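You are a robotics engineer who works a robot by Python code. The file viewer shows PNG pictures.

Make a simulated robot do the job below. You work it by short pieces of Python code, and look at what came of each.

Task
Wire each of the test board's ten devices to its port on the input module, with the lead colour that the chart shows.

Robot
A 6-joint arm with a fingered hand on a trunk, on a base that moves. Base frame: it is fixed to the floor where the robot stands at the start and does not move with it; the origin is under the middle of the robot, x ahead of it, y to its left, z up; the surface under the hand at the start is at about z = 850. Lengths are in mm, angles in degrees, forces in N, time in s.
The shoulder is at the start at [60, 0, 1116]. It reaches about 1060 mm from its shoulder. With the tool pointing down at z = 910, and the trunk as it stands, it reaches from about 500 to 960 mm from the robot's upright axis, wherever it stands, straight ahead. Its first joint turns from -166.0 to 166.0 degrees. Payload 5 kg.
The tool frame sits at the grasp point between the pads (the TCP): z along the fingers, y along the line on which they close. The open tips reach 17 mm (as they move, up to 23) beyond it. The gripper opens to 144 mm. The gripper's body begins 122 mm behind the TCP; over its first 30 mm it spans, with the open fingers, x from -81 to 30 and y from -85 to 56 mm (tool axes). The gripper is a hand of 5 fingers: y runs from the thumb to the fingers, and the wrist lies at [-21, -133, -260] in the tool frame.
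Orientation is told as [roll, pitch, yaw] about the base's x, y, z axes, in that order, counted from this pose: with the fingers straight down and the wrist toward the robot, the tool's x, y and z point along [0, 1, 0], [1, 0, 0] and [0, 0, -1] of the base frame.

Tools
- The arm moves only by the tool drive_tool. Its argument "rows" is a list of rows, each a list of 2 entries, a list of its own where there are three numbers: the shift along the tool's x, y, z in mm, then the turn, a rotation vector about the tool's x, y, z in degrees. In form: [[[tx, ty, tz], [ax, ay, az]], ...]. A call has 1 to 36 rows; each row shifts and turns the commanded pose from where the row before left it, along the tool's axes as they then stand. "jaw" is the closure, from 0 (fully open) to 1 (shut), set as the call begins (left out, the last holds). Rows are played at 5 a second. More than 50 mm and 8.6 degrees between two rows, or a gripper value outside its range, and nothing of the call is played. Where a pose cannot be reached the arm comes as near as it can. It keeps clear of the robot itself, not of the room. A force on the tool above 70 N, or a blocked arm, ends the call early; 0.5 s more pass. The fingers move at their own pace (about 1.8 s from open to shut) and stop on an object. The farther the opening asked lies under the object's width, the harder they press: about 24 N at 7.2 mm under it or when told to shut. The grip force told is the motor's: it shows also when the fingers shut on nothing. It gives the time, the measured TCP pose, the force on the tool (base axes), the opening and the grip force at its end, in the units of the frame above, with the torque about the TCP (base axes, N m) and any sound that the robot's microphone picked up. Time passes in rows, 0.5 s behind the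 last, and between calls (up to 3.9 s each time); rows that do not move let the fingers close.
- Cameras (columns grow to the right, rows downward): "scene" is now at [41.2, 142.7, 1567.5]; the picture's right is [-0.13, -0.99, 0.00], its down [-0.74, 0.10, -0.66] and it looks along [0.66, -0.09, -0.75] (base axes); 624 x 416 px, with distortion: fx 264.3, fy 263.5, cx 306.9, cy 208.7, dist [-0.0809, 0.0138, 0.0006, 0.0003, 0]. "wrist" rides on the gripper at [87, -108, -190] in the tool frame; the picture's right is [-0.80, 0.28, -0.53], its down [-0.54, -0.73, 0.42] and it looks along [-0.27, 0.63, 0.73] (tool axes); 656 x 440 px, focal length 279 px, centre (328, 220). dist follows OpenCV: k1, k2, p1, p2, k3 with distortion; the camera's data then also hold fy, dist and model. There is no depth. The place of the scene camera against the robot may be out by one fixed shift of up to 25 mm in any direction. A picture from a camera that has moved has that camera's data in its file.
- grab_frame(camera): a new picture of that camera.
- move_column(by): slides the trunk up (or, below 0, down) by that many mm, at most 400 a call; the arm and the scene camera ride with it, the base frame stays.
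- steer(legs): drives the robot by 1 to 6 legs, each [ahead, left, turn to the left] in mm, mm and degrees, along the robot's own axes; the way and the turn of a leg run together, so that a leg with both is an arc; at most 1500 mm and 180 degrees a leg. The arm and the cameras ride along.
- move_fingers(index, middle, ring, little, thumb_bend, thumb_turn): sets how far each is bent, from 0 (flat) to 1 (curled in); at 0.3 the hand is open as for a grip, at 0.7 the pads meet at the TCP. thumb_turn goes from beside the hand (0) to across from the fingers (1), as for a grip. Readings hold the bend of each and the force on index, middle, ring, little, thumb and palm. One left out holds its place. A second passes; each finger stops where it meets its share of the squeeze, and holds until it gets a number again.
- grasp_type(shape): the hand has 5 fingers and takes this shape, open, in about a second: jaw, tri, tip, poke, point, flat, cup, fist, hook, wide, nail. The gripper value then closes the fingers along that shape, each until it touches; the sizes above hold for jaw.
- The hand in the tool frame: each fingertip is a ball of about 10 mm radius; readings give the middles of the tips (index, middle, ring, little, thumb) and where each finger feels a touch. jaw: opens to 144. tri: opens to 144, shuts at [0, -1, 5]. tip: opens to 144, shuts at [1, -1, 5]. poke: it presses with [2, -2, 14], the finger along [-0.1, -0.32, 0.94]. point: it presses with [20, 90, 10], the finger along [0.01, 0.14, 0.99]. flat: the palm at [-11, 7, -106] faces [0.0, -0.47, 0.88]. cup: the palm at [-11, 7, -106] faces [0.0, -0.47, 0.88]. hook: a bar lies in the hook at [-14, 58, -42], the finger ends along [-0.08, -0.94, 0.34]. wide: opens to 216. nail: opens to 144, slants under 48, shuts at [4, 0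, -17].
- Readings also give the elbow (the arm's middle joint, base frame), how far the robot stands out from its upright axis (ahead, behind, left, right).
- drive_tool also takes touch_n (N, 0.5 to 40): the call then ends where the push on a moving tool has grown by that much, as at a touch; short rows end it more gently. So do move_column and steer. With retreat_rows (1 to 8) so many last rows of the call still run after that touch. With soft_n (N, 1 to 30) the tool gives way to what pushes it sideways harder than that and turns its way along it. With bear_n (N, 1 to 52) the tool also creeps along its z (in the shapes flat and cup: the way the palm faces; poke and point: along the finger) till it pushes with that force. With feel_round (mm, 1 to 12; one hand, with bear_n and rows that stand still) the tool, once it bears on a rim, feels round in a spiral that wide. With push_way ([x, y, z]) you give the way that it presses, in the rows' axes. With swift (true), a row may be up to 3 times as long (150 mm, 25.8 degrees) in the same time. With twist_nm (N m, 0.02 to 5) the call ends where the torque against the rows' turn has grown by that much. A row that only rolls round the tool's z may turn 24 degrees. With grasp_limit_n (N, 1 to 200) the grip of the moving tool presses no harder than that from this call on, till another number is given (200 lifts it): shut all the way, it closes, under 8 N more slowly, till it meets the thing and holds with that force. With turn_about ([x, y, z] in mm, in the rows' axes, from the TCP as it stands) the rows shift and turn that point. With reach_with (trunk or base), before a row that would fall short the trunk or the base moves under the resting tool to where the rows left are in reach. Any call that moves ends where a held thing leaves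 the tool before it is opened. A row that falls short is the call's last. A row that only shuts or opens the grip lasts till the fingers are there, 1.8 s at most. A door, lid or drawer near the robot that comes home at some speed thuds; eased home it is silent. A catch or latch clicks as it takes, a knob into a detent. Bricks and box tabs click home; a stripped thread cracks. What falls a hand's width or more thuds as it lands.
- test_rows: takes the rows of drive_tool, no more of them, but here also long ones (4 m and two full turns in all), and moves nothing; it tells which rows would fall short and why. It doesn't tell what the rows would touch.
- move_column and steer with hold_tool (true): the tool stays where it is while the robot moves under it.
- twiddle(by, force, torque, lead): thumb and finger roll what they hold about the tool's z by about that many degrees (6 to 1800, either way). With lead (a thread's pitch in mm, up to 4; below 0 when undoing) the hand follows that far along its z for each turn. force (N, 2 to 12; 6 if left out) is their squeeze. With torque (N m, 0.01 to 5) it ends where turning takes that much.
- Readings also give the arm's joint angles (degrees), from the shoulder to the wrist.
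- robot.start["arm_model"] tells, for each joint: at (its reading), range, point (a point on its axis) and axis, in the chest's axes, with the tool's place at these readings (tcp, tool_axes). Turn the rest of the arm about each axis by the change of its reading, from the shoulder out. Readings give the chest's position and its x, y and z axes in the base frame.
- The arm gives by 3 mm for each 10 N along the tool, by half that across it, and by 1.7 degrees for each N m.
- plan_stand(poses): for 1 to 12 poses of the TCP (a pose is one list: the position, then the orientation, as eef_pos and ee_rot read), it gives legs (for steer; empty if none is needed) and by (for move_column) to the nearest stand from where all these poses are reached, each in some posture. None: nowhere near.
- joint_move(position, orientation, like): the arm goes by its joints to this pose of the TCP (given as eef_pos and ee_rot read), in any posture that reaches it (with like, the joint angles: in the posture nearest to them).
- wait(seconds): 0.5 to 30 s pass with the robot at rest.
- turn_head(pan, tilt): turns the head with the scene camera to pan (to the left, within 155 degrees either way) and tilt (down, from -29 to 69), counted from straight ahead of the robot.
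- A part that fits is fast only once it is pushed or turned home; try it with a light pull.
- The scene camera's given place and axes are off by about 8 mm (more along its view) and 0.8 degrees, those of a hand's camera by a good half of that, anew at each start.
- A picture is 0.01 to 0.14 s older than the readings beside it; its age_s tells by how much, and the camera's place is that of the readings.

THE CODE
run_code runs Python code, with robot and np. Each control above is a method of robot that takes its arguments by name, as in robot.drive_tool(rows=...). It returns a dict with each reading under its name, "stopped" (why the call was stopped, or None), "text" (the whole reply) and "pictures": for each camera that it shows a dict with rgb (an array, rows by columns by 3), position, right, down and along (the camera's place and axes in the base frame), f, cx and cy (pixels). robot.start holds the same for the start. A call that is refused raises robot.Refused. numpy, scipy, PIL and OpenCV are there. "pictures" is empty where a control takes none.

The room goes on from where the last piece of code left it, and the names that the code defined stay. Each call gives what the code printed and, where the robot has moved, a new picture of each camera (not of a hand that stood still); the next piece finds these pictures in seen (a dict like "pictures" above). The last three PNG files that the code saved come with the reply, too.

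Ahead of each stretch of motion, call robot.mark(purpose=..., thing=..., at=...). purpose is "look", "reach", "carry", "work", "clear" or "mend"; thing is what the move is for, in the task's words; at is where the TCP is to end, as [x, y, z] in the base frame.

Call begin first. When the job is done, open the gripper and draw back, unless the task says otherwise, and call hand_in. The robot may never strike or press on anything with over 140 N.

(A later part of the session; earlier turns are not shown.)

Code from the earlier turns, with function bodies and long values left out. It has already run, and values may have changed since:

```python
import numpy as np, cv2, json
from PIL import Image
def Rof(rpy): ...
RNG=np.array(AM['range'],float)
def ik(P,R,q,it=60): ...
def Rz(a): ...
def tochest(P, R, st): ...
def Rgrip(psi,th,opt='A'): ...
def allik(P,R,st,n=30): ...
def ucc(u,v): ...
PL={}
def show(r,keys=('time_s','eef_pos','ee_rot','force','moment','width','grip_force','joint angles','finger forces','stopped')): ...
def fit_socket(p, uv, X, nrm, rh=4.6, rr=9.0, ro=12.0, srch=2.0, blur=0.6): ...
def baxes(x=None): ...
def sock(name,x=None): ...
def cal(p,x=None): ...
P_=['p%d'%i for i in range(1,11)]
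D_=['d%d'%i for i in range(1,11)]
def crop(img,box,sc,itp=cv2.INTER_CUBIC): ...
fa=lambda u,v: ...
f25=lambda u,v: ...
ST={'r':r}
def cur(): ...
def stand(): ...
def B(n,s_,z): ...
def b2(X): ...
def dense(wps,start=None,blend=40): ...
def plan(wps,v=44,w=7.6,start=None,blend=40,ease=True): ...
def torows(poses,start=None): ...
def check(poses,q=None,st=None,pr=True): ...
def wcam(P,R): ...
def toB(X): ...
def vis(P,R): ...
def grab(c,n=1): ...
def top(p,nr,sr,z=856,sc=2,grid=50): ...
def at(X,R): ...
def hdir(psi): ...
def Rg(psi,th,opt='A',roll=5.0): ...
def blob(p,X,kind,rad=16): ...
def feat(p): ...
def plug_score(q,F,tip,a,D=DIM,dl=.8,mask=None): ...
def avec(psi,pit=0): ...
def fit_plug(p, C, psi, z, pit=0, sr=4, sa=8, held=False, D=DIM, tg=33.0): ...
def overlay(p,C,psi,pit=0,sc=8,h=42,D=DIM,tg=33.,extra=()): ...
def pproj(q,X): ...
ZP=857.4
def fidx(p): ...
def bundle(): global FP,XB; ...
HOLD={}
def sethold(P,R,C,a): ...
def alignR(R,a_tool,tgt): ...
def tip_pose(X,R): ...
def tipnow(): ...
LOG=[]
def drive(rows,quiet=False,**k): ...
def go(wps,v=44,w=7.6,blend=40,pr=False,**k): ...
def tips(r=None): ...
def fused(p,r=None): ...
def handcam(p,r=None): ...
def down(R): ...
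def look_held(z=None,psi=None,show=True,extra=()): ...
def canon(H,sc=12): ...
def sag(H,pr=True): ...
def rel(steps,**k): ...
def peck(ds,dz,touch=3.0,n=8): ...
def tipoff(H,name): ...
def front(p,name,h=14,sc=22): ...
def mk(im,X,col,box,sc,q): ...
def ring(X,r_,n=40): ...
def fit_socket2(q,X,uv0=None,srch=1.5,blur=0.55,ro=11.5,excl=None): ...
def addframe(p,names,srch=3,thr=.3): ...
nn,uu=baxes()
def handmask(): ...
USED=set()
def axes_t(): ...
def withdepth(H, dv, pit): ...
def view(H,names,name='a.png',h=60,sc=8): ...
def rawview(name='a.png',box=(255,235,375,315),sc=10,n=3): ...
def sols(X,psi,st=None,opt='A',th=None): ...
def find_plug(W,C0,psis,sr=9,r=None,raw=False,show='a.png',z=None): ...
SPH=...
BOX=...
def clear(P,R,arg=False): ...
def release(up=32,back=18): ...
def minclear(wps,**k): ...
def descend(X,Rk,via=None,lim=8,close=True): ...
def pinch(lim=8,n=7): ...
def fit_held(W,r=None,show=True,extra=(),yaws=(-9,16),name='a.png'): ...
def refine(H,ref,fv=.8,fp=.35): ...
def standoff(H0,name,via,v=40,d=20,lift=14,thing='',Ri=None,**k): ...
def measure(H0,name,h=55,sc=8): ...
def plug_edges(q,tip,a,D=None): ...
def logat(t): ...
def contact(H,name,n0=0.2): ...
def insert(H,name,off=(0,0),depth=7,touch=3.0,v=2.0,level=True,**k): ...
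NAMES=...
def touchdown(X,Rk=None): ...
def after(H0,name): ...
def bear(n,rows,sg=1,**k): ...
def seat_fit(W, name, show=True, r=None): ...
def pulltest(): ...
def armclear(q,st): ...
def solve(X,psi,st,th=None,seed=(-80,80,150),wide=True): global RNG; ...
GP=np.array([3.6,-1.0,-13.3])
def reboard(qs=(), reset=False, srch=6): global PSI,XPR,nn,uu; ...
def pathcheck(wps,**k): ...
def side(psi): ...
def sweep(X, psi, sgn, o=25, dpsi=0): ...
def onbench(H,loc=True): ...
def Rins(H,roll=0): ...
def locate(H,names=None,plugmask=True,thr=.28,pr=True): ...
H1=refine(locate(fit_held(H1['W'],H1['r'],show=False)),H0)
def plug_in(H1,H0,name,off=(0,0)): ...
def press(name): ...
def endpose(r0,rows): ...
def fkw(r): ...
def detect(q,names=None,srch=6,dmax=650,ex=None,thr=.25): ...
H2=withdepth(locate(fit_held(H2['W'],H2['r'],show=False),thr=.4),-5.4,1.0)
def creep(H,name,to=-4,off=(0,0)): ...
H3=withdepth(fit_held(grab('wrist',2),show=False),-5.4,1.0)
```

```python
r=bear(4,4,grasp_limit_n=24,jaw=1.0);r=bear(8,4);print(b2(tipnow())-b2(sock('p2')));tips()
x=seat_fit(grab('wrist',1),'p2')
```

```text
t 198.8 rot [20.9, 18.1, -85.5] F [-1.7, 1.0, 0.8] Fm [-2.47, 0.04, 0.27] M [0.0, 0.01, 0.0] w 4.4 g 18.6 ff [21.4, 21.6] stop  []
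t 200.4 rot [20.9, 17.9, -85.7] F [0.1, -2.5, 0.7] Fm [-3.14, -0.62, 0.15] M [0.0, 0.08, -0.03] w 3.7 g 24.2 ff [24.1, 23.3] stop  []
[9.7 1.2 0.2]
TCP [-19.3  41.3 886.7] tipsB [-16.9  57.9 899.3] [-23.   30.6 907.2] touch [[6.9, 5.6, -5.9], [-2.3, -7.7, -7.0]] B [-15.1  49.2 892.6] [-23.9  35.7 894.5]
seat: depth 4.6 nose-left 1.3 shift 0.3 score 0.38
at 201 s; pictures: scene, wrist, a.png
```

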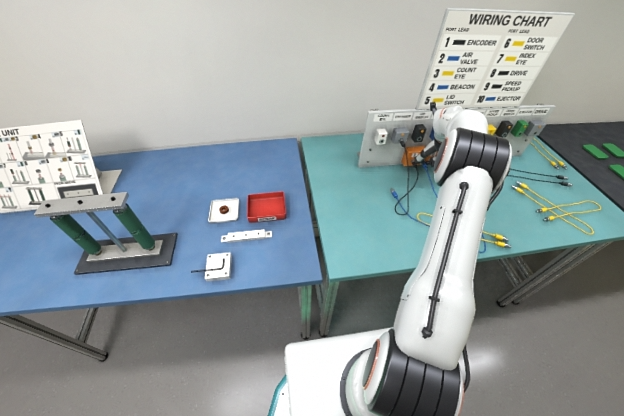

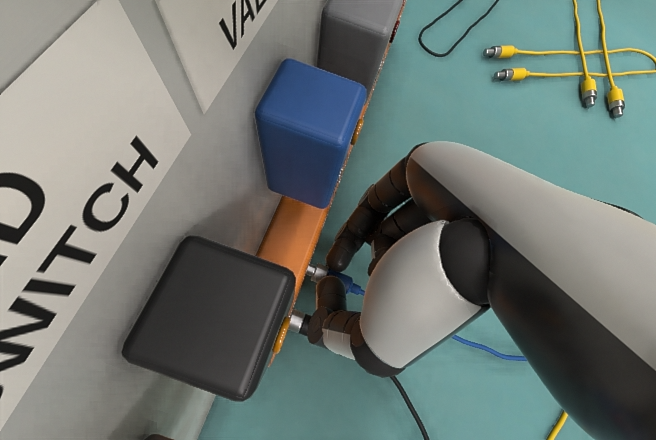

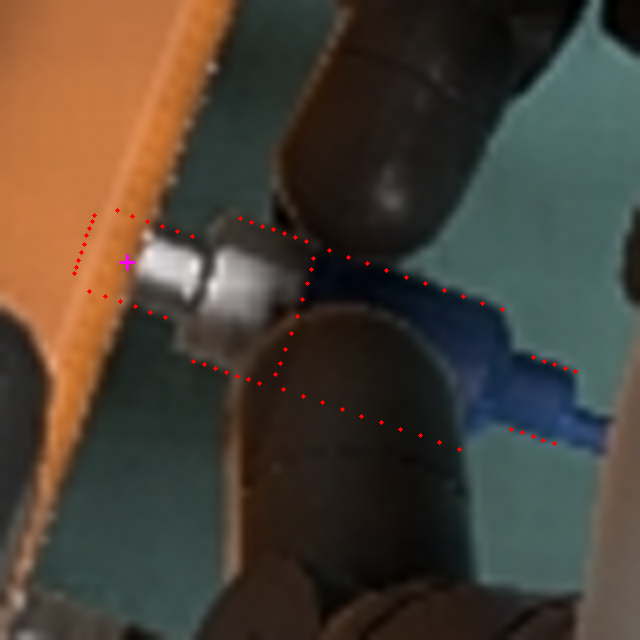

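```python
W=grab('wrist',3);S=grab('scene',2)
Image.fromarray(W['rgb'].astype(np.uint8)).resize((1312,880),Image.LANCZOS).save('b.png')
Image.fromarray(S['rgb'].astype(np.uint8)).resize((1248,832),Image.LANCZOS).save('c.png')
print(seat_fit(W,'p2'));tips();print({k:v for k,v in ST['r'].items() if k not in('pictures',)}['text'])
```

```text
seat: depth 6.1 nose-left -3.3 shift 1.4 score 0.40
[ 6.1 -3.3  1.4]
TCP [-19.3  41.3 886.7] tipsB [-16.9  57.9 899.3] [-23.   30.6 907.2] touch [[6.9, 5.6, -5.9], [-2.3, -7.7, -7.0]] B [-15.1  49.2 892.6] [-23.9  35.7 894.5]
time_s: 200.4
eef_pos: [813.1, 320.9, 886.7]
ee_rot: [20.9, 17.9, -85.7]
force: [0.1, -2.5, 0.7]
mean force: [-3.14, -0.62, 0.15]
moment: [0.0, 0.08, -0.03]
width: 3.7
grip_force: 24.2
shape: nail
bend: [0.74, 1.0, 1.0, 1.0, 0.53, 1.0]
finger forces: [24.1, 0.1, 0.0, 0.0, 23.3, 0.0]
fingertips: [[8.6, 11.9, -15.0], [-12.3, -2.9, -84.2], [-36.8, -5.4, -93.2], [-52.7, -6.8, -99.7], [2.2, -16.4, -16.5]]
touch: [[6.9, 5.6, -5.9], -, -, -, [-2.3, -7.7, -7.0]]
joint angles: [31.2, 55.2, 0.0, 59.0, -26.1, 48.3, 65.7]
elbow: [343.4, 533.3, 1284.4]
joints allow a turn about the tool's z of: [20.0, -30.0]
trunk travel left (down, up): [-525.0, 65.0]
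robot x, y, heading: [0.4, 666.6, 5.5]
stands out: [800.0, 319.0, 319.0, 514.0]
chest position: [2.3, 663.2, 1115.1]
chest axes: [[0.995, 0.1, -0.0016], [-0.1, 0.995, 0.0009], [0.0017, -0.0007, 1.0]]
head pan, tilt: [-7.8, 48.6]
at 201 s; pictures: b.png, c.png, a.png
```

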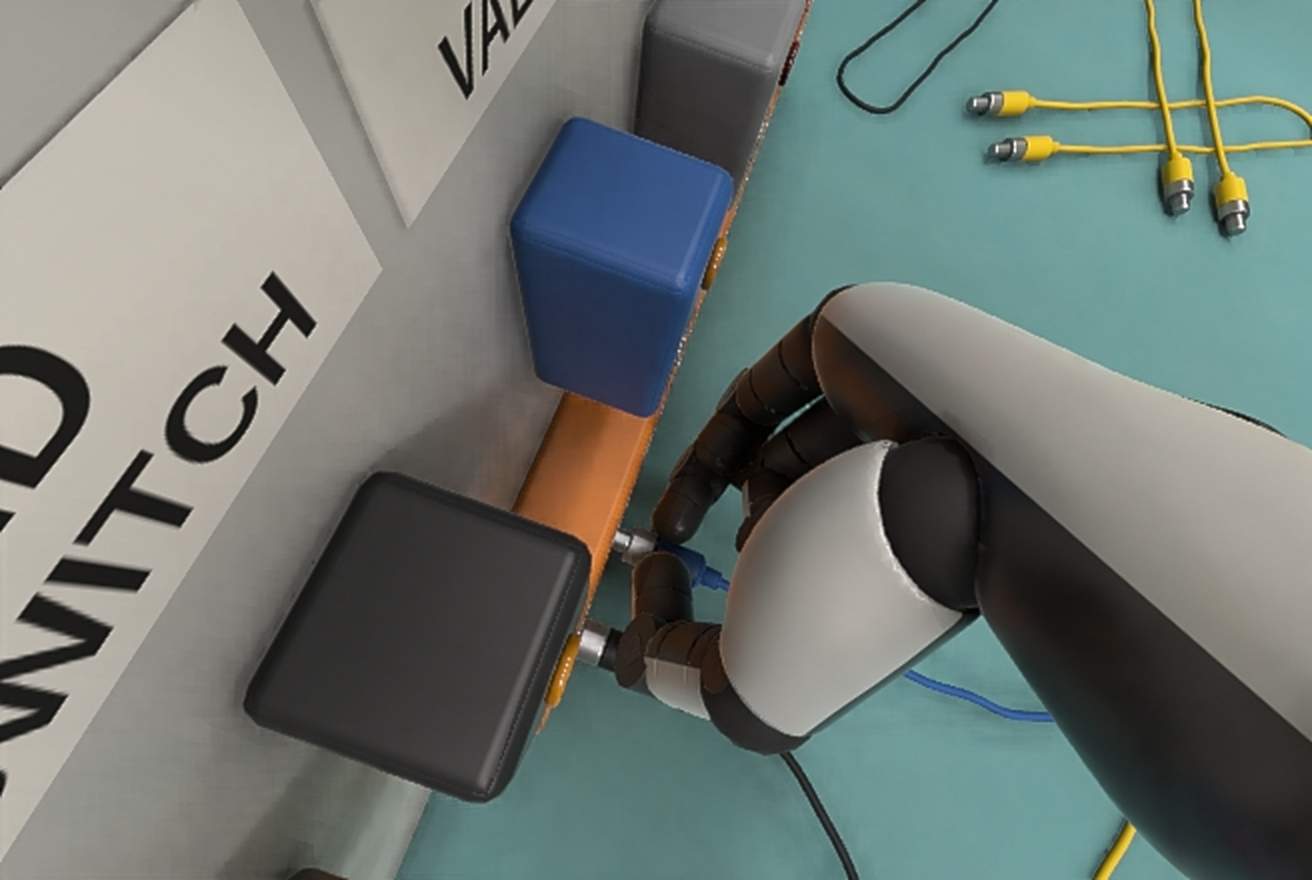

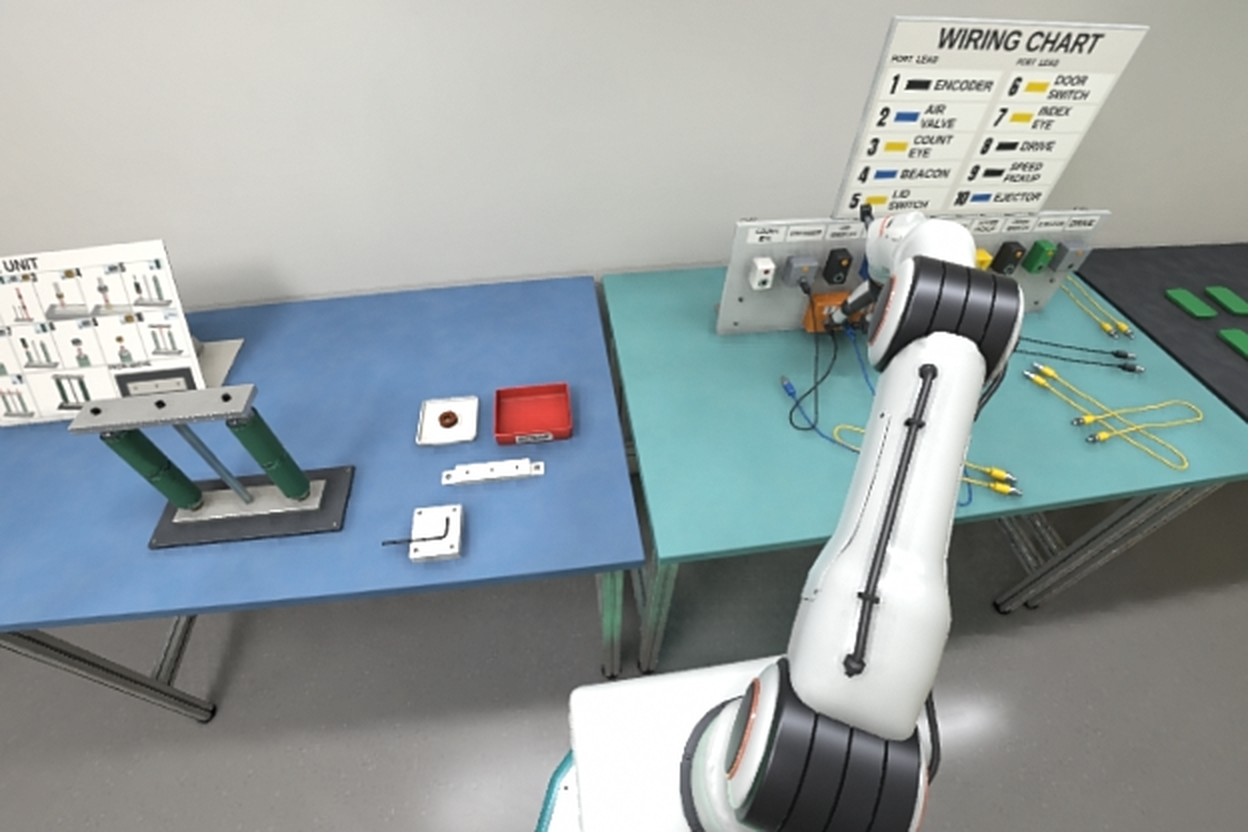

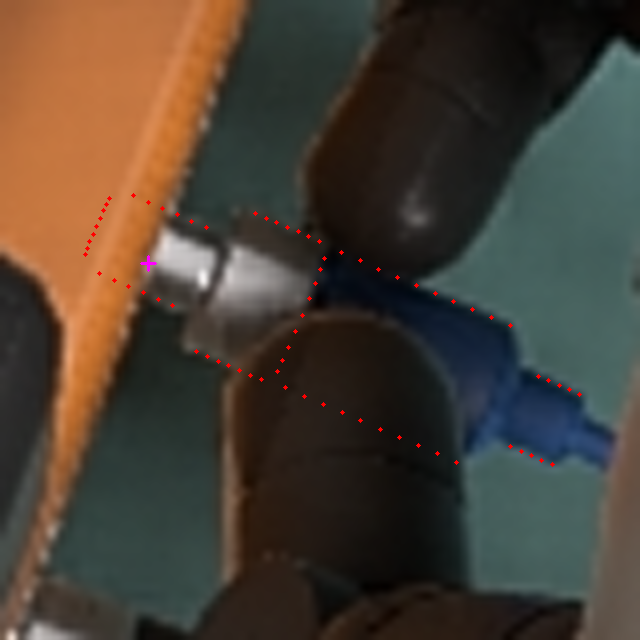

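```python
P,R=cur();print('GP now',b2(P+R@GP))
a0,lf,up=axes_t();print('plug axis in tool: yaw',np.degrees(np.arctan2((R.T@nn)@lf,(R.T@nn)@a0)),'pitch',np.degrees(np.arcsin((R.T@nn)@up)))
for r0,rows,k,r in LOG:
    if k.get('jaw')==1.0 or k.get('bear_n'): print(r['time_s'],{a:(np.round(b,1).tolist() if a=='push_way' else b) for a,b in k.items()},'w',r['width'],'g',r['grip_force'],r['fingertips'][0],r['fingertips'][4],[t for t in r.get('touch') if t] if r.get('touch') else None,r.get('heard'))
```

```text
GP now [-20.8  44.6 900.1]
plug axis in tool: yaw 0.8410720349733097 pitch 0.8282597592794305
68.6 {'jaw': 1.0, 'grasp_limit_n': 12, 'bear_n': 3, 'push_way': [-0.4, -0.0, 0.9]} w 8.0 g 11.7 [5.2, 11.9, -16.3] [3.4, -16.8, -17.8] [[4.5, 4.8, -14.1], [7.3, -10.1, -12.3]] None
77.6 {'touch_n': 8.0, 'grasp_limit_n': 16, 'jaw': 1.0} w 5.0 g 15.7 [5.5, 11.3, -14.9] [2.7, -15.4, -17.6] [[4.8, 4.9, -13.4], [5.5, -9.3, -11.0]] None
94.3 {'bear_n': 3, 'feel_round': 4, 'push_way': [0.9, -0.2, 0.4]} w 0.0 g 5.2 [4.7, 6.9, -16.1] [1.6, -12.3, -17.5] [[10.1, 0.7, -8.0], [8.8, -6.6, -6.9]] None
103.9 {'jaw': 1.0, 'grasp_limit_n': 8, 'bear_n': 3, 'push_way': [-0.5, 0.0, 0.8]} w 9.9 g 3.5 [5.6, 14.2, -15.0] [2.9, -18.5, -17.2] [[3.5, 5.7, -14.2], [2.4, -9.1, -14.1]] None
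106.0 {'bear_n': 4, 'push_way': [-0.5, 0.0, 0.9]} w 9.3 g 7.3 [4.8, 12.6, -17.6] [4.0, -17.0, -19.8] [[2.5, 5.1, -15.9], [1.9, -12.2, -14.5]] None
113.0 {'touch_n': 11.0, 'grasp_limit_n': 16, 'jaw': 1.0} w 6.6 g 16.6 [5.4, 12.4, -16.2] [2.1, -16.8, -18.0] [[3.4, 5.2, -14.4], [3.6, -8.4, -12.8]] None
114.6 {'bear_n': 16, 'push_way': [0.8, -0.1, 0.5], 'grasp_limit_n': 24, 'jaw': 1.0} w 6.8 g 23.9 [5.4, 12.4, -16.2] [2.3, -16.6, -18.3] [[3.5, 4.9, -13.2], [4.5, -8.7, -12.2]] snap
115.6 {'bear_n': 4, 'push_way': [-0.8, 0.1, -0.5]} w 4.5 g 24.4 [4.6, 11.0, -14.7] [3.9, -16.8, -18.1] [[4.8, 5.0, -12.6], [5.6, -9.1, -12.4]] None
126.8 {'jaw': 1.0, 'grasp_limit_n': 8, 'bear_n': 3, 'push_way': [-0.5, -0.0, 0.8]} w 10.8 g 8.3 [4.7, 13.0, -17.2] [3.3, -17.2, -19.5] [[4.9, 5.8, -14.3], [-0.1, -12.1, -15.3]] None
146.1 {'jaw': 1.0, 'grasp_limit_n': 5, 'bear_n': 3, 'push_way': [-0.4, -0.0, 0.9]} w 8.8 g 5.0 [5.2, 12.9, -15.8] [3.3, -17.9, -17.4] [[3.2, 5.1, -13.0], [0.8, -12.5, -12.5]] None
153.8 {'bear_n': 4, 'push_way': [0.9, -0.1, 0.4], 'grasp_limit_n': 24, 'jaw': 1.0} w 5.7 g 23.4 [8.0, 12.2, -16.5] [3.3, -15.8, -18.0] [[7.7, 4.6, -12.0], [6.8, -7.4, -12.3]] None
155.3 {'bear_n': 16, 'push_way': [0.9, -0.1, 0.4]} w 5.7 g 24.3 [9.2, 11.8, -15.5] [2.2, -16.2, -17.8] [[9.3, 4.7, -10.8], [5.0, -8.6, -13.4]] None
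156.8 {'bear_n': 20, 'push_way': [0.9, -0.1, 0.4]} w 5.9 g 23.6 [8.0, 12.2, -16.4] [3.2, -16.6, -18.3] [[8.0, 5.0, -11.7], [5.1, -7.9, -12.8]] snap
157.8 {'bear_n': 2.5, 'push_way': [-0.9, 0.1, -0.4]} w 5.9 g 23.6 [7.3, 12.0, -14.4] [5.4, -15.1, -17.9] [[8.7, 4.9, -12.2], [7.5, -9.2, -11.9]] None
180.3 {'jaw': 1.0, 'grasp_limit_n': 5, 'bear_n': 3, 'push_way': [-0.4, 0.0, 0.9]} w 9.4 g 4.3 [5.3, 13.2, -16.3] [3.5, -18.7, -17.7] [[2.6, 4.7, -13.6], [0.6, -10.3, -13.0]] None
197.3 {'touch_n': 3.5, 'grasp_limit_n': 12, 'jaw': 1.0} w 5.3 g 9.3 [4.9, 11.9, -15.0] [3.1, -16.5, -18.1] [[-0.8, 4.6, -8.8], [-1.1, -8.7, -6.6]] None
198.8 {'bear_n': 4, 'push_way': [0.9, -0.0, 0.4], 'grasp_limit_n': 24, 'jaw': 1.0} w 4.4 g 18.6 [3.2, 12.5, -15.3] [3.1, -17.2, -17.2] [[-0.9, 5.0, -7.1], [-1.9, -8.4, -7.0]] None
200.4 {'bear_n': 8, 'push_way': [0.9, -0.0, 0.4]} w 3.7 g 24.2 [8.6, 11.9, -15.0] [2.2, -16.4, -16.5] [[6.9, 5.6, -5.9], [-2.3, -7.7, -7.0]] None
at 201 s; pictures: none, as the robot has not moved
```

```python
P,R=cur();T=P+nn*-8.5+uu*-3.0+[0,0,-4.7]
robot.mark(purpose='mend',thing='blue plug in port 2: regrip on its body',at=T.tolist())
rel([(0,0,0),(0,0,0),(-3,-1,-1.5),(-3,-1,-1.7),(-2.5,-1,-1.5)],jaw=0.87);tips()
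W=grab('wrist',2);seat_fit(W,'p2');P,R=cur();print('GP',b2(P+R@GP))
```

```text
t 203.3 rot [21.0, 18.2, -85.6] F [-0.3, 0.2, 0.4] Fm None M [0.03, -0.02, -0.03] w 18.9 g 0.0 ff [0.0, 0.0] stop  []
TCP [-27.8  36.3 879.2] tipsB [-29.   60.5 887.4] [-30.7  21.9 902.7] touch [] B
seat: depth 6.4 nose-left -2.5 shift 0.3 score 0.46
GP [-29.3  39.6 892.5]
at 203 s; pictures: scene, wrist, a.png
```

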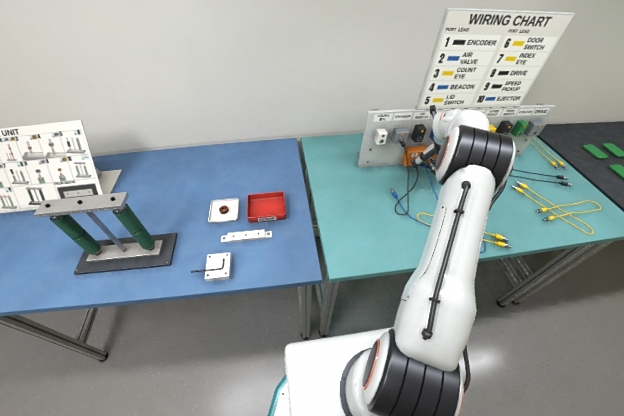

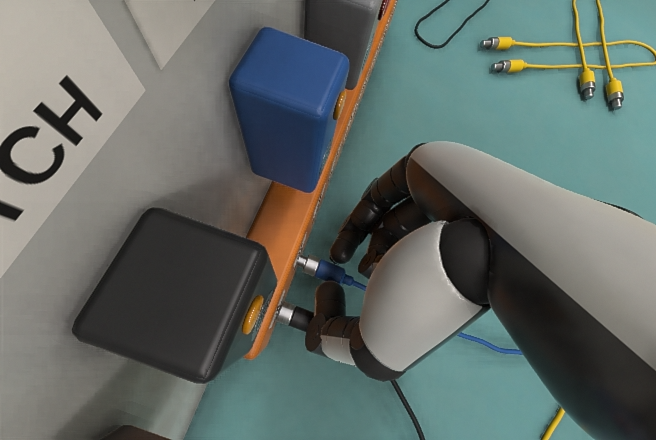

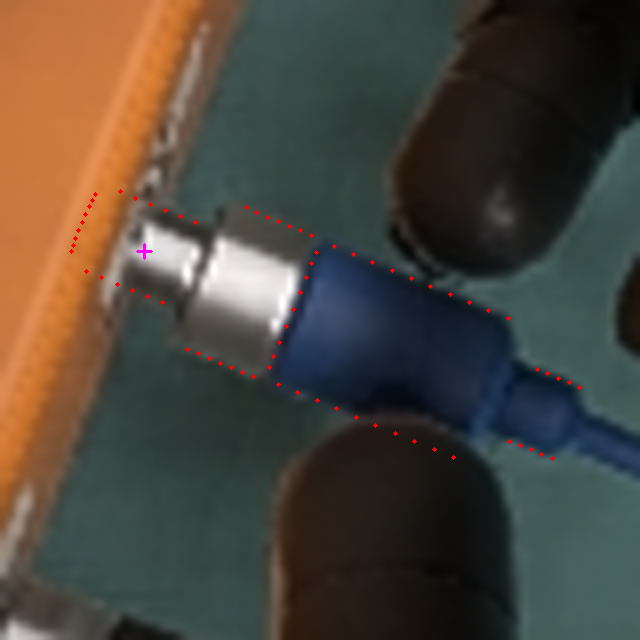

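```python
P,R=cur();robot.mark(purpose='work',thing='plug into '+NAMES['p2'],at=(P+nn*7).tolist())
rel([(0,0.3,1.2),(0,0,0),(0,0,0),(0,0,0),(0,0,0)],jaw=1.0,grasp_limit_n=14);tips()
W=grab('wrist',2);seat_fit(W,'p2')
```

```text
t 204.7 rot [21.0, 18.2, -85.5] F [0.2, -0.1, 0.6] Fm [-0.29, -0.2, 0.19] M [-0.01, 0.04, -0.01] w 7.9 g 14.3 ff [10.6, 9.9] stop  []
TCP [-29.1  37.5 882.6] tipsB [-29.9  54.7 895. ] [-31.9  28.2 905.5] touch [[3.5, 6.1, -15.0], [2.1, -8.1, -15.9]] B [-31.4  48.  895.2] [-32.8  34.6 899.9]
seat: depth 4.8 nose-left -0.8 shift 0.2 score 0.45
at 205 s; pictures: scene, wrist, a.png
```

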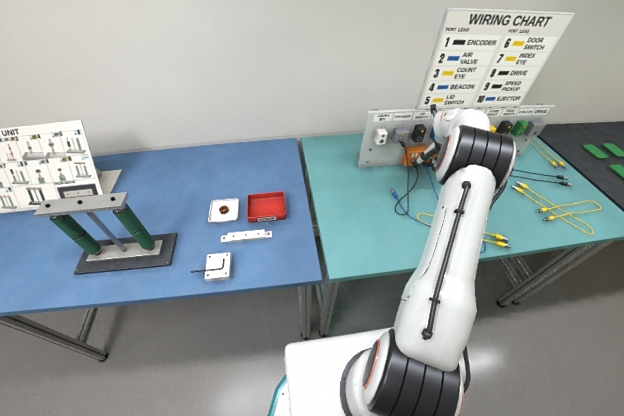

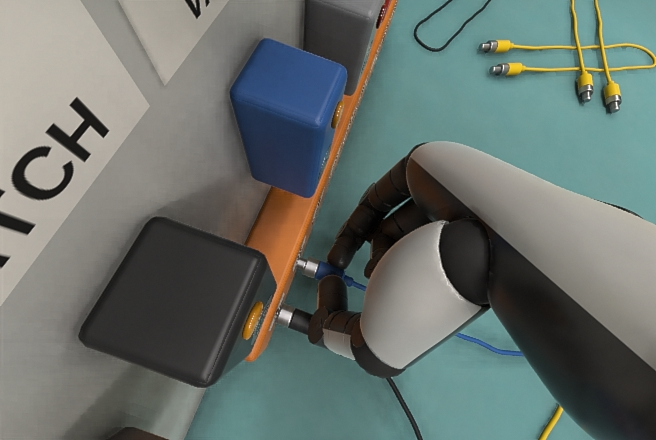

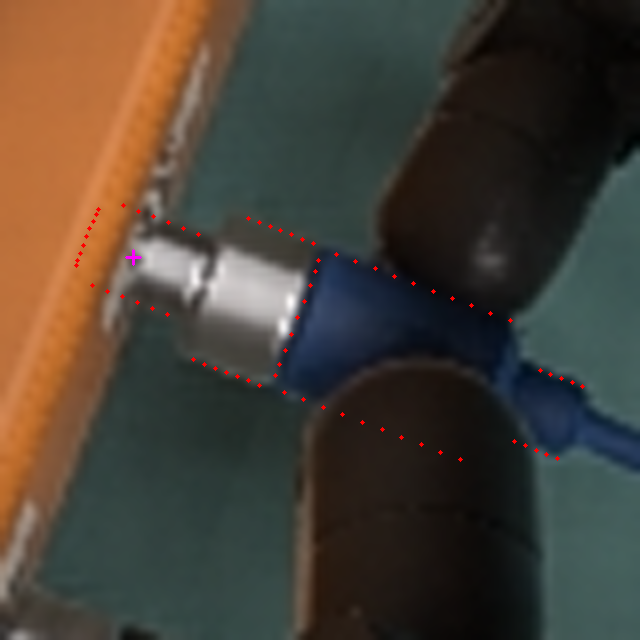

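```python
print(press('p2'))
```

```text
t 206.2 rot [21.0, 18.2, -85.6] F [-4.0, -0.9, 0.6] Fm [-3.37, -0.85, 0.17] M [-0.02, -0.06, -0.04] w 6.9 g 23.7 ff [20.3, 19.6] stop  []
t 207.7 rot [21.0, 18.3, -85.8] F [-18.6, -1.2, 2.3] Fm [-14.48, -1.77, 1.49] M [0.01, -0.24, -0.1] w 7.0 g 23.9 ff [22.1, 23.1] stop  []
seat: depth 6.4 nose-left 2.5 shift 0.6 score 0.45
TCP [-23.9  39.5 881.7] tipsB [-25.5  56.2 894.3] [-30.8  30.9 903.3] touch [[2.6, 5.7, -13.7], [1.4, -7.7, -14.1]] B [-26.5  49.2 892.9] [-27.6  36.4 897.1]
NO SNAP
False
at 208 s; pictures: scene, wrist, a.png
```

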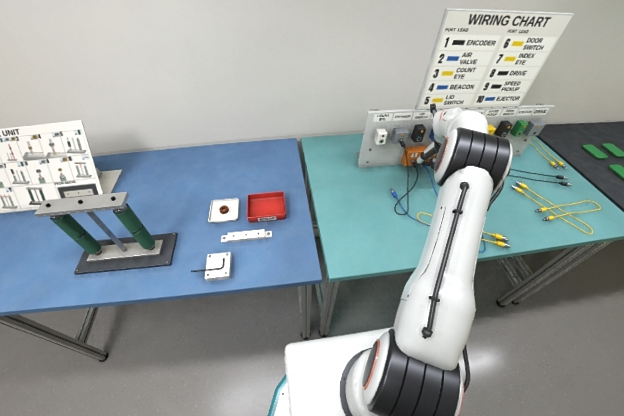

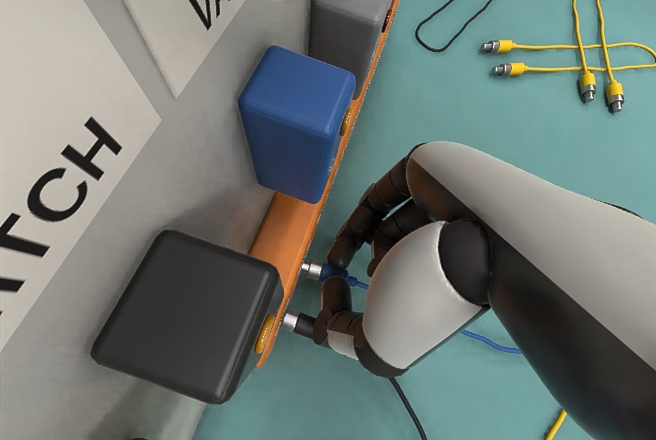

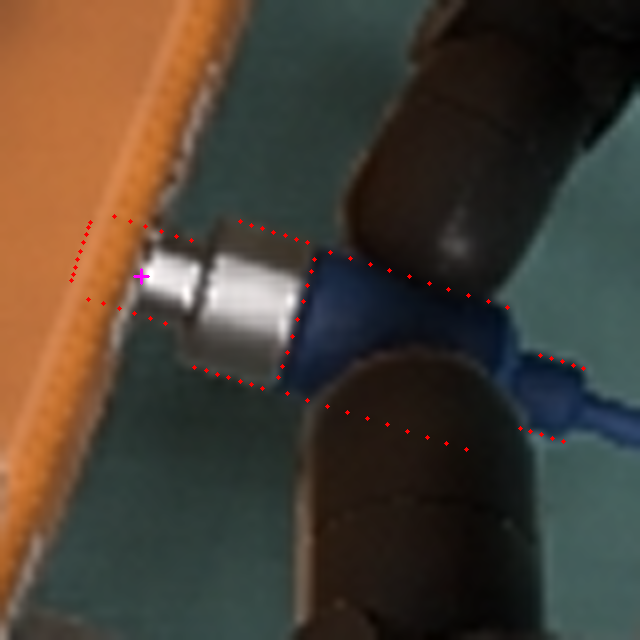

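```python
P,R=cur()
r=rel([(0,-0.1,0.3),(0,-0.1,0.3),(0,0,0.1),(0,0,0),(0,0,0),(0,0,0)],bear_n=22,push_way=(R.T@nn).tolist());tips();x=seat_fit(grab('wrist',2),'p2')
```

```text
t 209.2 rot [21.0, 18.2, -85.8] F [-19.9, -2.9, 2.6] Fm [-19.78, -1.89, 2.51] M [-0.01, -0.22, -0.1] w 7.2 g 23.9 ff [22.1, 22.4] stop  []
TCP [-22.   40.  882.1] tipsB [-23.6  56.6 894.7] [-29.6  31.  902.7] touch [[2.2, 6.2, -12.5], [-0.7, -7.4, -15.1]] B [-24.6  49.7 892. ] [-28.   37.2 897.6]
seat: depth 7.0 nose-left 2.6 shift 1.2 score 0.43
at 209 s; pictures: scene, wrist, a.png
```

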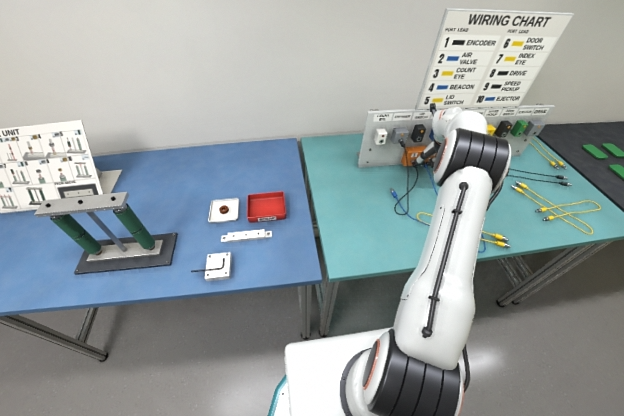

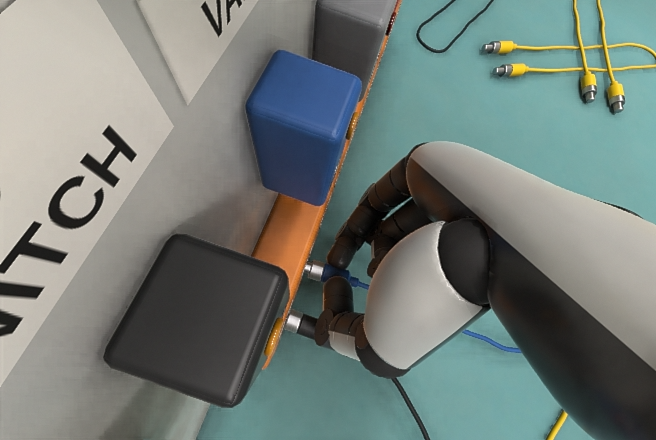

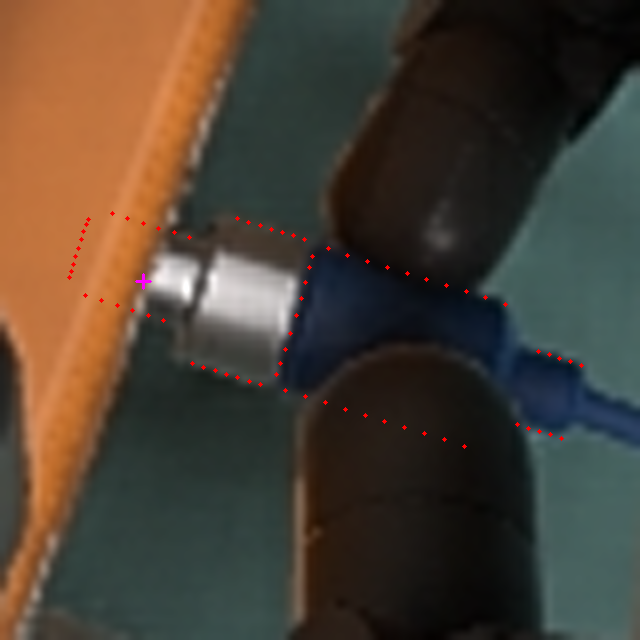

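```python
for r0,rows,k,r in LOG:
    if k.get('bear_n',0)>10: print(r['time_s'],k['bear_n'],len(rows),r['force'],r.get('mean force'),r.get('heard'))
P,R=cur()
r=rel([(0,-0.2,0.5),(0,-0.2,0.5),(0,0,0.2),(0,0,0),(0,0,0)],bear_n=27,push_way=(R.T@nn).tolist());tips();x=seat_fit(grab('wrist',2),'p2')
```

```text
114.6 16 7 [-13.5, 0.3, 1.8] [-10.16, 0.95, 0.29] snap
155.3 16 6 [-14.4, -4.1, 0.0] [-9.58, -4.03, -0.4] None
156.8 20 5 [-13.1, -1.5, 1.2] [-12.62, -2.87, 0.44] snap
207.7 20 6 [-18.6, -1.2, 2.3] [-14.48, -1.77, 1.49] None
209.2 22 6 [-19.9, -2.9, 2.6] [-19.78, -1.89, 2.51] None
t 210.6 rot [20.8, 18.4, -85.9] F [-21.2, -2.0, 0.9] Fm [-19.66, -1.84, 1.13] M [-0.01, -0.2, -0.14] w 7.1 g 24.5 ff [22.6, 22.8] stop  [('heard', 'snap')]
TCP [-15.7  39.2 883.5] tipsB [-17.3  55.9 896. ] [-23.2  30.4 904.2] touch [[1.6, 6.5, -12.5], [-1.0, -7.4, -13.7]] B [-18.8  49.2 893.1] [-21.5  36.  897.7]
seat: depth 11.7 nose-left 2.3 shift 0.2 score 0.40
at 211 s; pictures: scene, wrist, a.png
```

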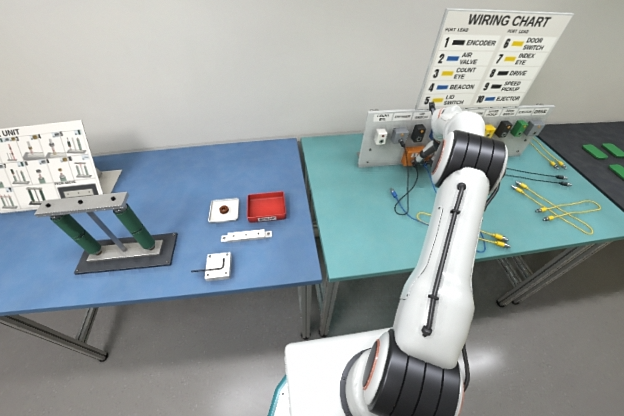

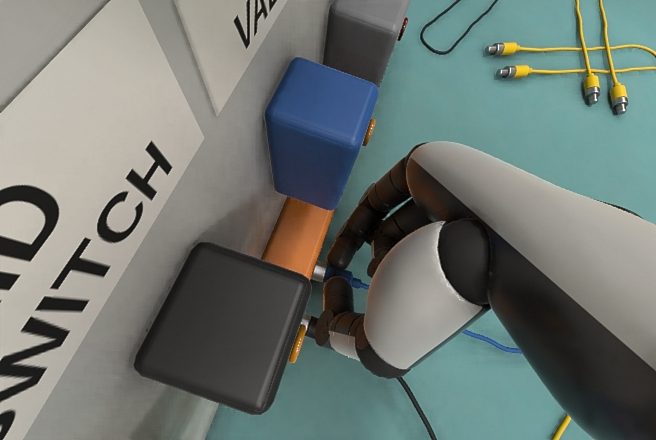

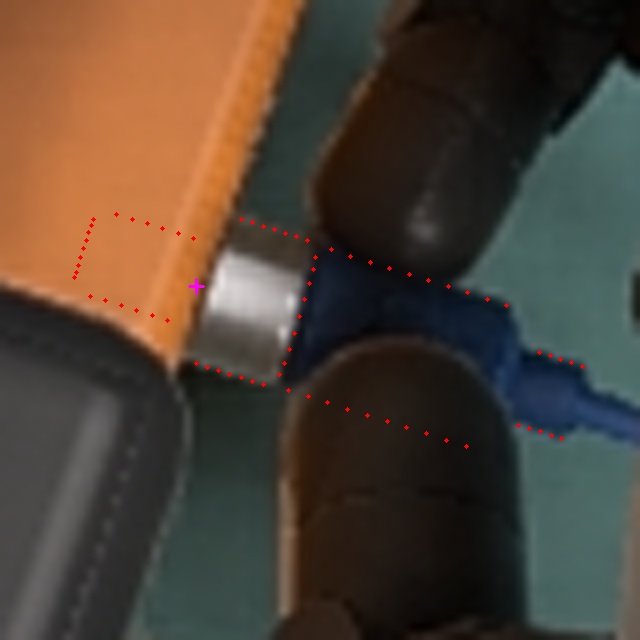

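```python
r=pulltest();x=seat_fit(grab('wrist',2),'p2');tips();USED.add('p2')
S=grab('scene',3)
Image.fromarray(top(S,(-460,60),(-300,560),sc=1.5)).save('b.png')
print(PL)
```

```text
t 211.5 rot [21.0, 18.0, -85.6] F [7.5, -1.5, -1.6] Fm [-2.88, -2.59, -0.26] M [-0.04, 0.06, -0.02] w 5.8 g 23.8 ff [21.2, 18.0] stop  []
moved [-2.4 -1.3  1.9]
seat: depth 11.5 nose-left -1.9 shift -0.1 score 0.40
TCP [-18.1  37.9 885.4] tipsB [-19.7  54.5 898. ] [-22.9  29.6 906.5] touch [[4.2, 6.0, -11.4], [-0.3, -8.0, -12.4]] B [-18.4  47.4 895.1] [-22.8  33.8 898.8]
{'B1a': (array([625.6, 496.5, 857.4]), np.float64(-117.68436029947766)), 'B1b': (array([588. , 516.6, 857.4]), np.float64(-116.2747207549982)), 'B2a': (array([687.9, 206.9, 857.4]), np.float64(-14.1794201368709)), 'B2b': (array([677.5, 166.2, 857.4]), np.float64(-14.644729512061451)), 'Y1a': (array([494.9, 154.8, 857.4]), np.float64(-106.12069335186787)), 'Y1b': (array([455. , 168.1, 857.4]), np.float64(-105.2899585484981)), 'K1a': (array([812. ,  61.8, 858. ]), np.float64(-0.5059800064887279)), 'K1b': (array([809.2,  19.2, 858. ]), np.float64(-3.8735180506884905)), 'Y2a': (array([711.1, -85.4, 858. ]), np.float64(40.77097723383196)), 'Y2b': (array([686.9, -48.7, 858. ]), np.float64(36.377983314359604)), 'Y3a': (array([583.8, -84. , 858. ]), np.float64(97.86086418696873)), 'Y3b': (array([544.3, -87.9, 858. ]), np.float64(96.21731047941431)), 'K2a': (array([ 759.4, -289.2,  858. ]), np.float64(-103.07900855051439)), 'K2b': (array([ 720. , -277.6,  858. ]), np.float64(-101.50399380217246)), 'Y4': (array([ 851.2, -362.4,  858. ]), np.float64(-175.04690094099476))}
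at 212 s; pictures: scene, wrist, a.png, b.png
```

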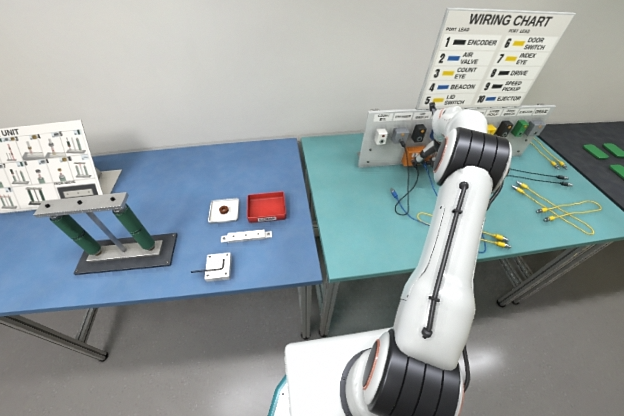

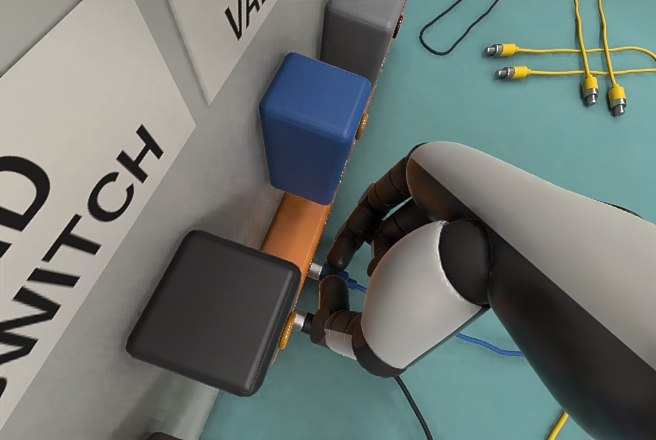

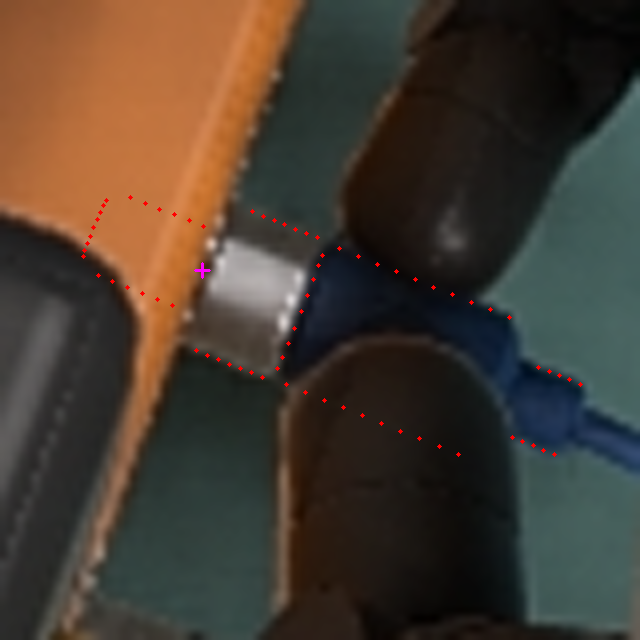

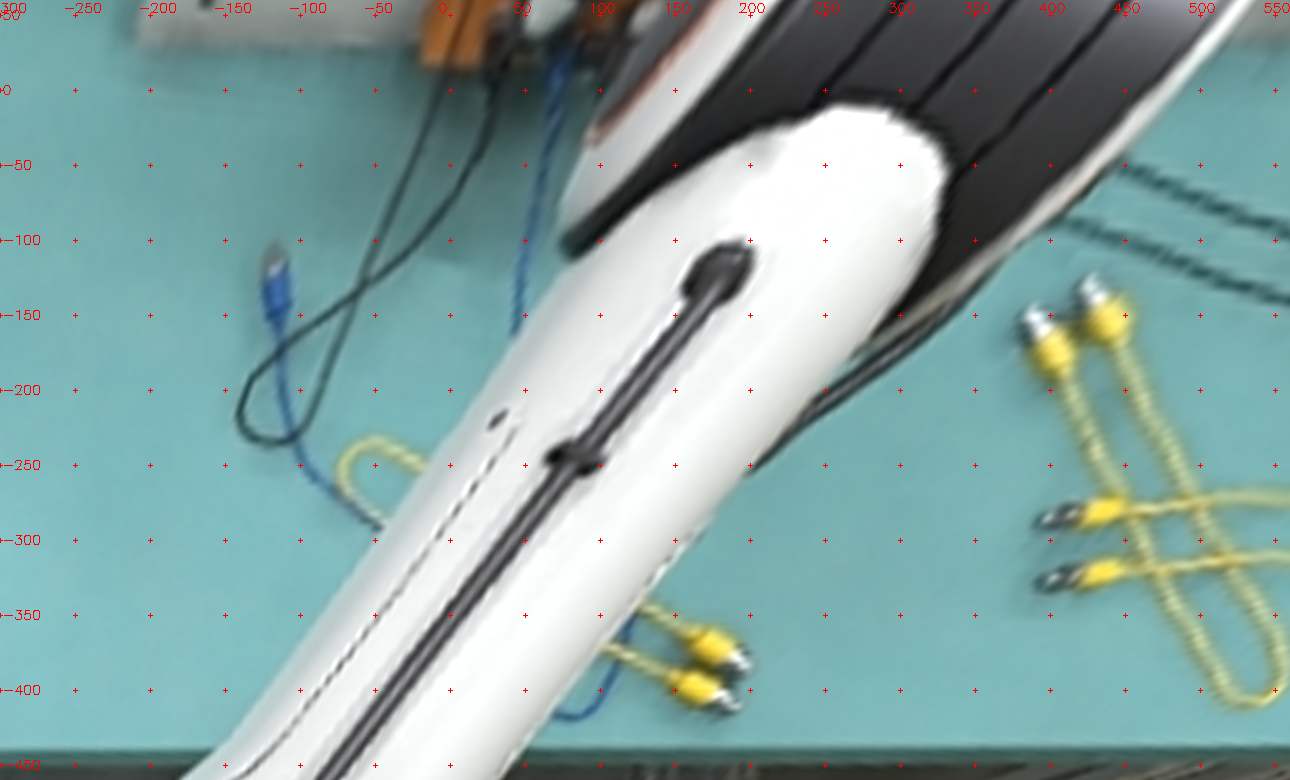

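```python
def pulltest():
    P,R=cur();r=bear(1.5,4,-1);print('moved',b2(cur()[0])-b2(P));return r
Cb,pb=find_plug(S,B(-397,163,ZP),np.arange(-120,-95,5.),sr=9,show='a.png')
Ca,pa=find_plug(S,B(-368,175,ZP),np.arange(-120,-95,5.),sr=9,show='b.png')
print(np.linalg.norm(Ca-Cb))
for X,ps in[(Cb,pb-2),(Cb-side(pb)*20,pb-2),(Ca,pa-2)]: print(sols(X,ps))
Image.fromarray(crop(S['rgb'],(380,170,540,270),7)).save('c.png')
```

```text
plug [-397.6  158.5  857.4] psi -108.5 score 0.90
plug [-370.2  169.2  857.4] psi -115.0 score 0.90
29.405334815136268
[([44, 61, 59, -65, 112, 140], 0.22)]
[([45, 58, 66, -63, 108, 143], 0.25)]
[([44, 72, 39, -72, 130, 131], 0.12), ([44, 72, 39, -158, -129, 44], 0.13)]
at 212 s; pictures: a.png, b.png, c.png
```

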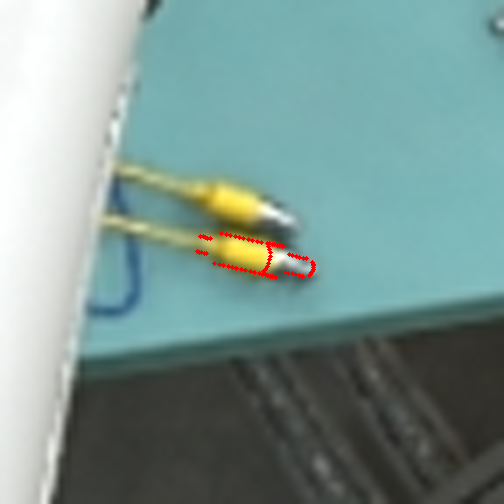

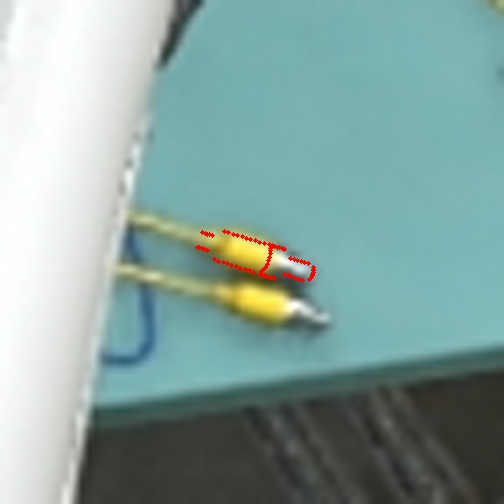

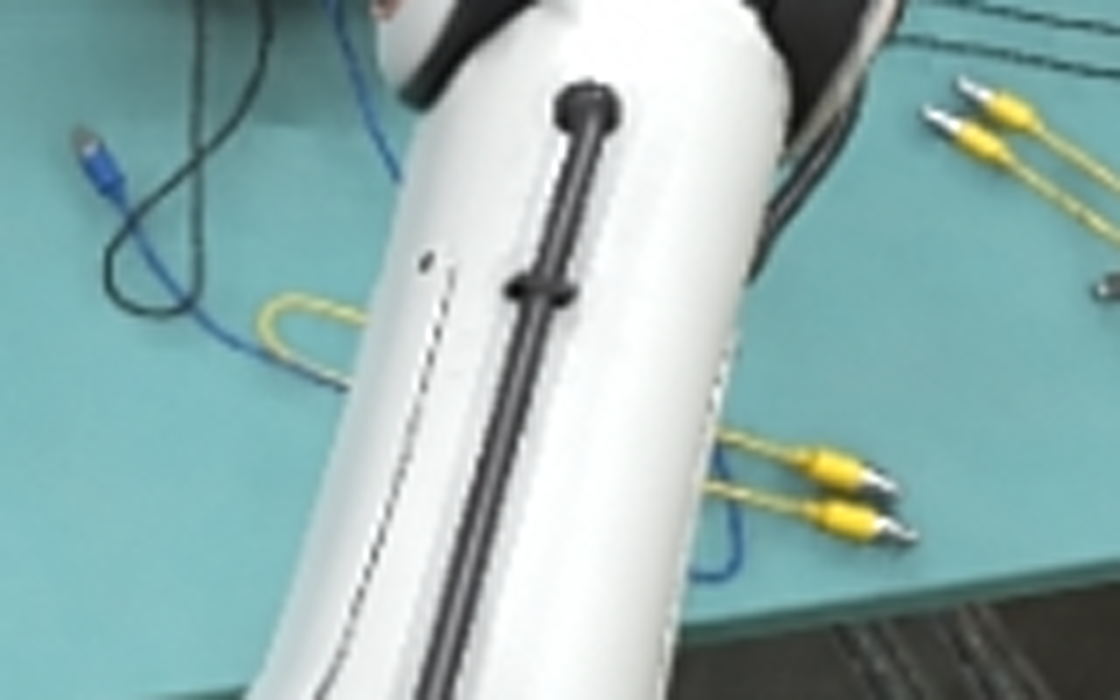

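```python
print(np.round(SPH,0).astype(int).tolist());print(BOX);print(RNG.tolist())
for r0,rows,k,r in LOG:
    if k.get('touch_n') in(2.5,6,3,2): 
        P_=np.array(r['eef_pos']);R_=Rof(r['ee_rot']);print(r['time_s'],k,'GPz %.1f'%(P_+R_@GP)[2],r['force'],r['finger forces'],r['fingertips'][0],r['fingertips'][4],[t for t in r.get('touch') if t] if r.get('touch') else None,(r['stopped'] or '')[:20])
```

```text
[[4, 23, -16, 10], [3, 50, -28, 12], [5, 66, -58, 13], [4, -24, -17, 11], [3, -50, -28, 13], [2, -68, -55, 15], [3, -70, -80, 22], [3, -66, -110, 28], [5, -60, -135, 28], [5, 45, -100, 20], [-20, 40, -105, 20], [-45, 35, -110, 20], [-62, 25, -115, 20], [5, 0, -135, 26], [-55, -10, -150, 27], [-13, 25, -55, 12], [-13, -3, -52, 12], [-13, 48, -70, 12], [-36, 22, -64, 12], [-36, 45, -75, 12], [-55, 15, -75, 11], [-58, 38, -85, 11], [-21, -70, -180, 42], [-21, -105, -222, 48], [-21, -133, -260, 55], [87, -108, -189, 17], [33, -109, -207, 14]]
[((35, -210, 850), (52, 575, 1102)), ((50, -175, 850), (85, -140, 1102)), ((50, 505, 850), (85, 540, 1102)), ((35, -33, 1100), (52, 397, 1410)), ((0, -180, 982), (36, 545, 1058)), ((0, -25, 874), (36, 385, 950)), ((292, -2000, 0), (400, 2000, 3000))]
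[[-164.0, 164.0], [-84.0, 118.0], [0.0, 0.0], [2.0, 147.0], [-164.0, 164.0], [-164.0, 164.0], [-172.0, 172.0]]
61.5 {'touch_n': 2.5} GPz 862.9 [0.1, -0.3, 1.8] [13.4, 0.0, 0.1, 0.0, 12.8, 0.0] [5.3, 11.3, -15.1] [5.6, -15.4, -18.0] [[2.3, 5.0, -11.5], [2.6, -7.8, -11.3]] stopped in row 3: th
73.5 {'touch_n': 3.0} GPz 895.6 [-1.4, -0.4, -0.3] [9.3, 0.0, 0.0, 0.0, 8.8, 0.0] [5.2, 11.9, -16.3] [2.6, -17.6, -17.7] [[5.8, 4.9, -13.7], [5.9, -9.1, -12.7]] stopped in row 10: t
75.3 {'touch_n': 3.0} GPz 897.8 [-1.7, -0.1, -0.5] [9.1, 0.0, 0.1, 0.1, 8.0, 0.1] [5.1, 12.8, -15.0] [2.7, -15.4, -17.6] [[5.6, 6.2, -14.3], [6.4, -9.1, -11.5]] stopped in row 7: th
102.5 {'touch_n': 2.5} GPz 858.6 [0.2, -0.4, 0.5] [0.6, 0.1, 0.0, 0.0, 0.2, 0.0] [3.2, 22.6, -15.8] [3.2, -24.1, -18.5] [[-3.2, 15.9, -6.4]] stopped in row 4: th
124.5 {'touch_n': 2.5} GPz 859.6 [0.5, 0.1, 0.7] [0.5, 0.0, 0.1, 0.0, 0.1, 0.0] [2.9, 24.6, -16.8] [3.8, -25.0, -18.4] [[-2.9, 17.7, -6.6]] stopped in row 4: th
135.2 {'touch_n': 2.5} GPz 1003.7 [-0.1, -0.6, -0.7] [5.2, 0.1, 0.2, 0.0, 5.4, 0.1] [5.1, 12.4, -15.5] [3.7, -17.4, -17.9] [[0.3, 5.2, -8.8], [1.3, -7.9, -8.1]] stopped in row 11: t
144.0 {'touch_n': 2.5} GPz 857.9 [-0.4, 0.4, 0.1] [0.4, 0.0, 0.0, 0.0, 0.1, 0.1] [3.3, 24.1, -15.8] [3.4, -24.9, -18.3] [[-3.4, 16.4, -7.4]] stopped in row 6: th
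176.8 {'touch_n': 6} GPz 864.1 [0.2, -0.4, 0.1] [0.0, 0.1, 0.0, 0.1, 0.1, 0.1] [2.6, 24.0, -16.1] [3.3, -24.0, -17.9] None 
178.4 {'touch_n': 2.5} GPz 858.7 [-0.4, -0.2, 2.4] [1.2, 0.0, 0.1, 0.0, 1.5, 0.0] [2.9, 22.2, -15.7] [3.3, -24.0, -17.9] [[-3.6, 15.9, -7.2], [-2.8, -16.4, -6.5]] stopped in row 6: th
at 212 s; pictures: none, as the robot has not moved
```

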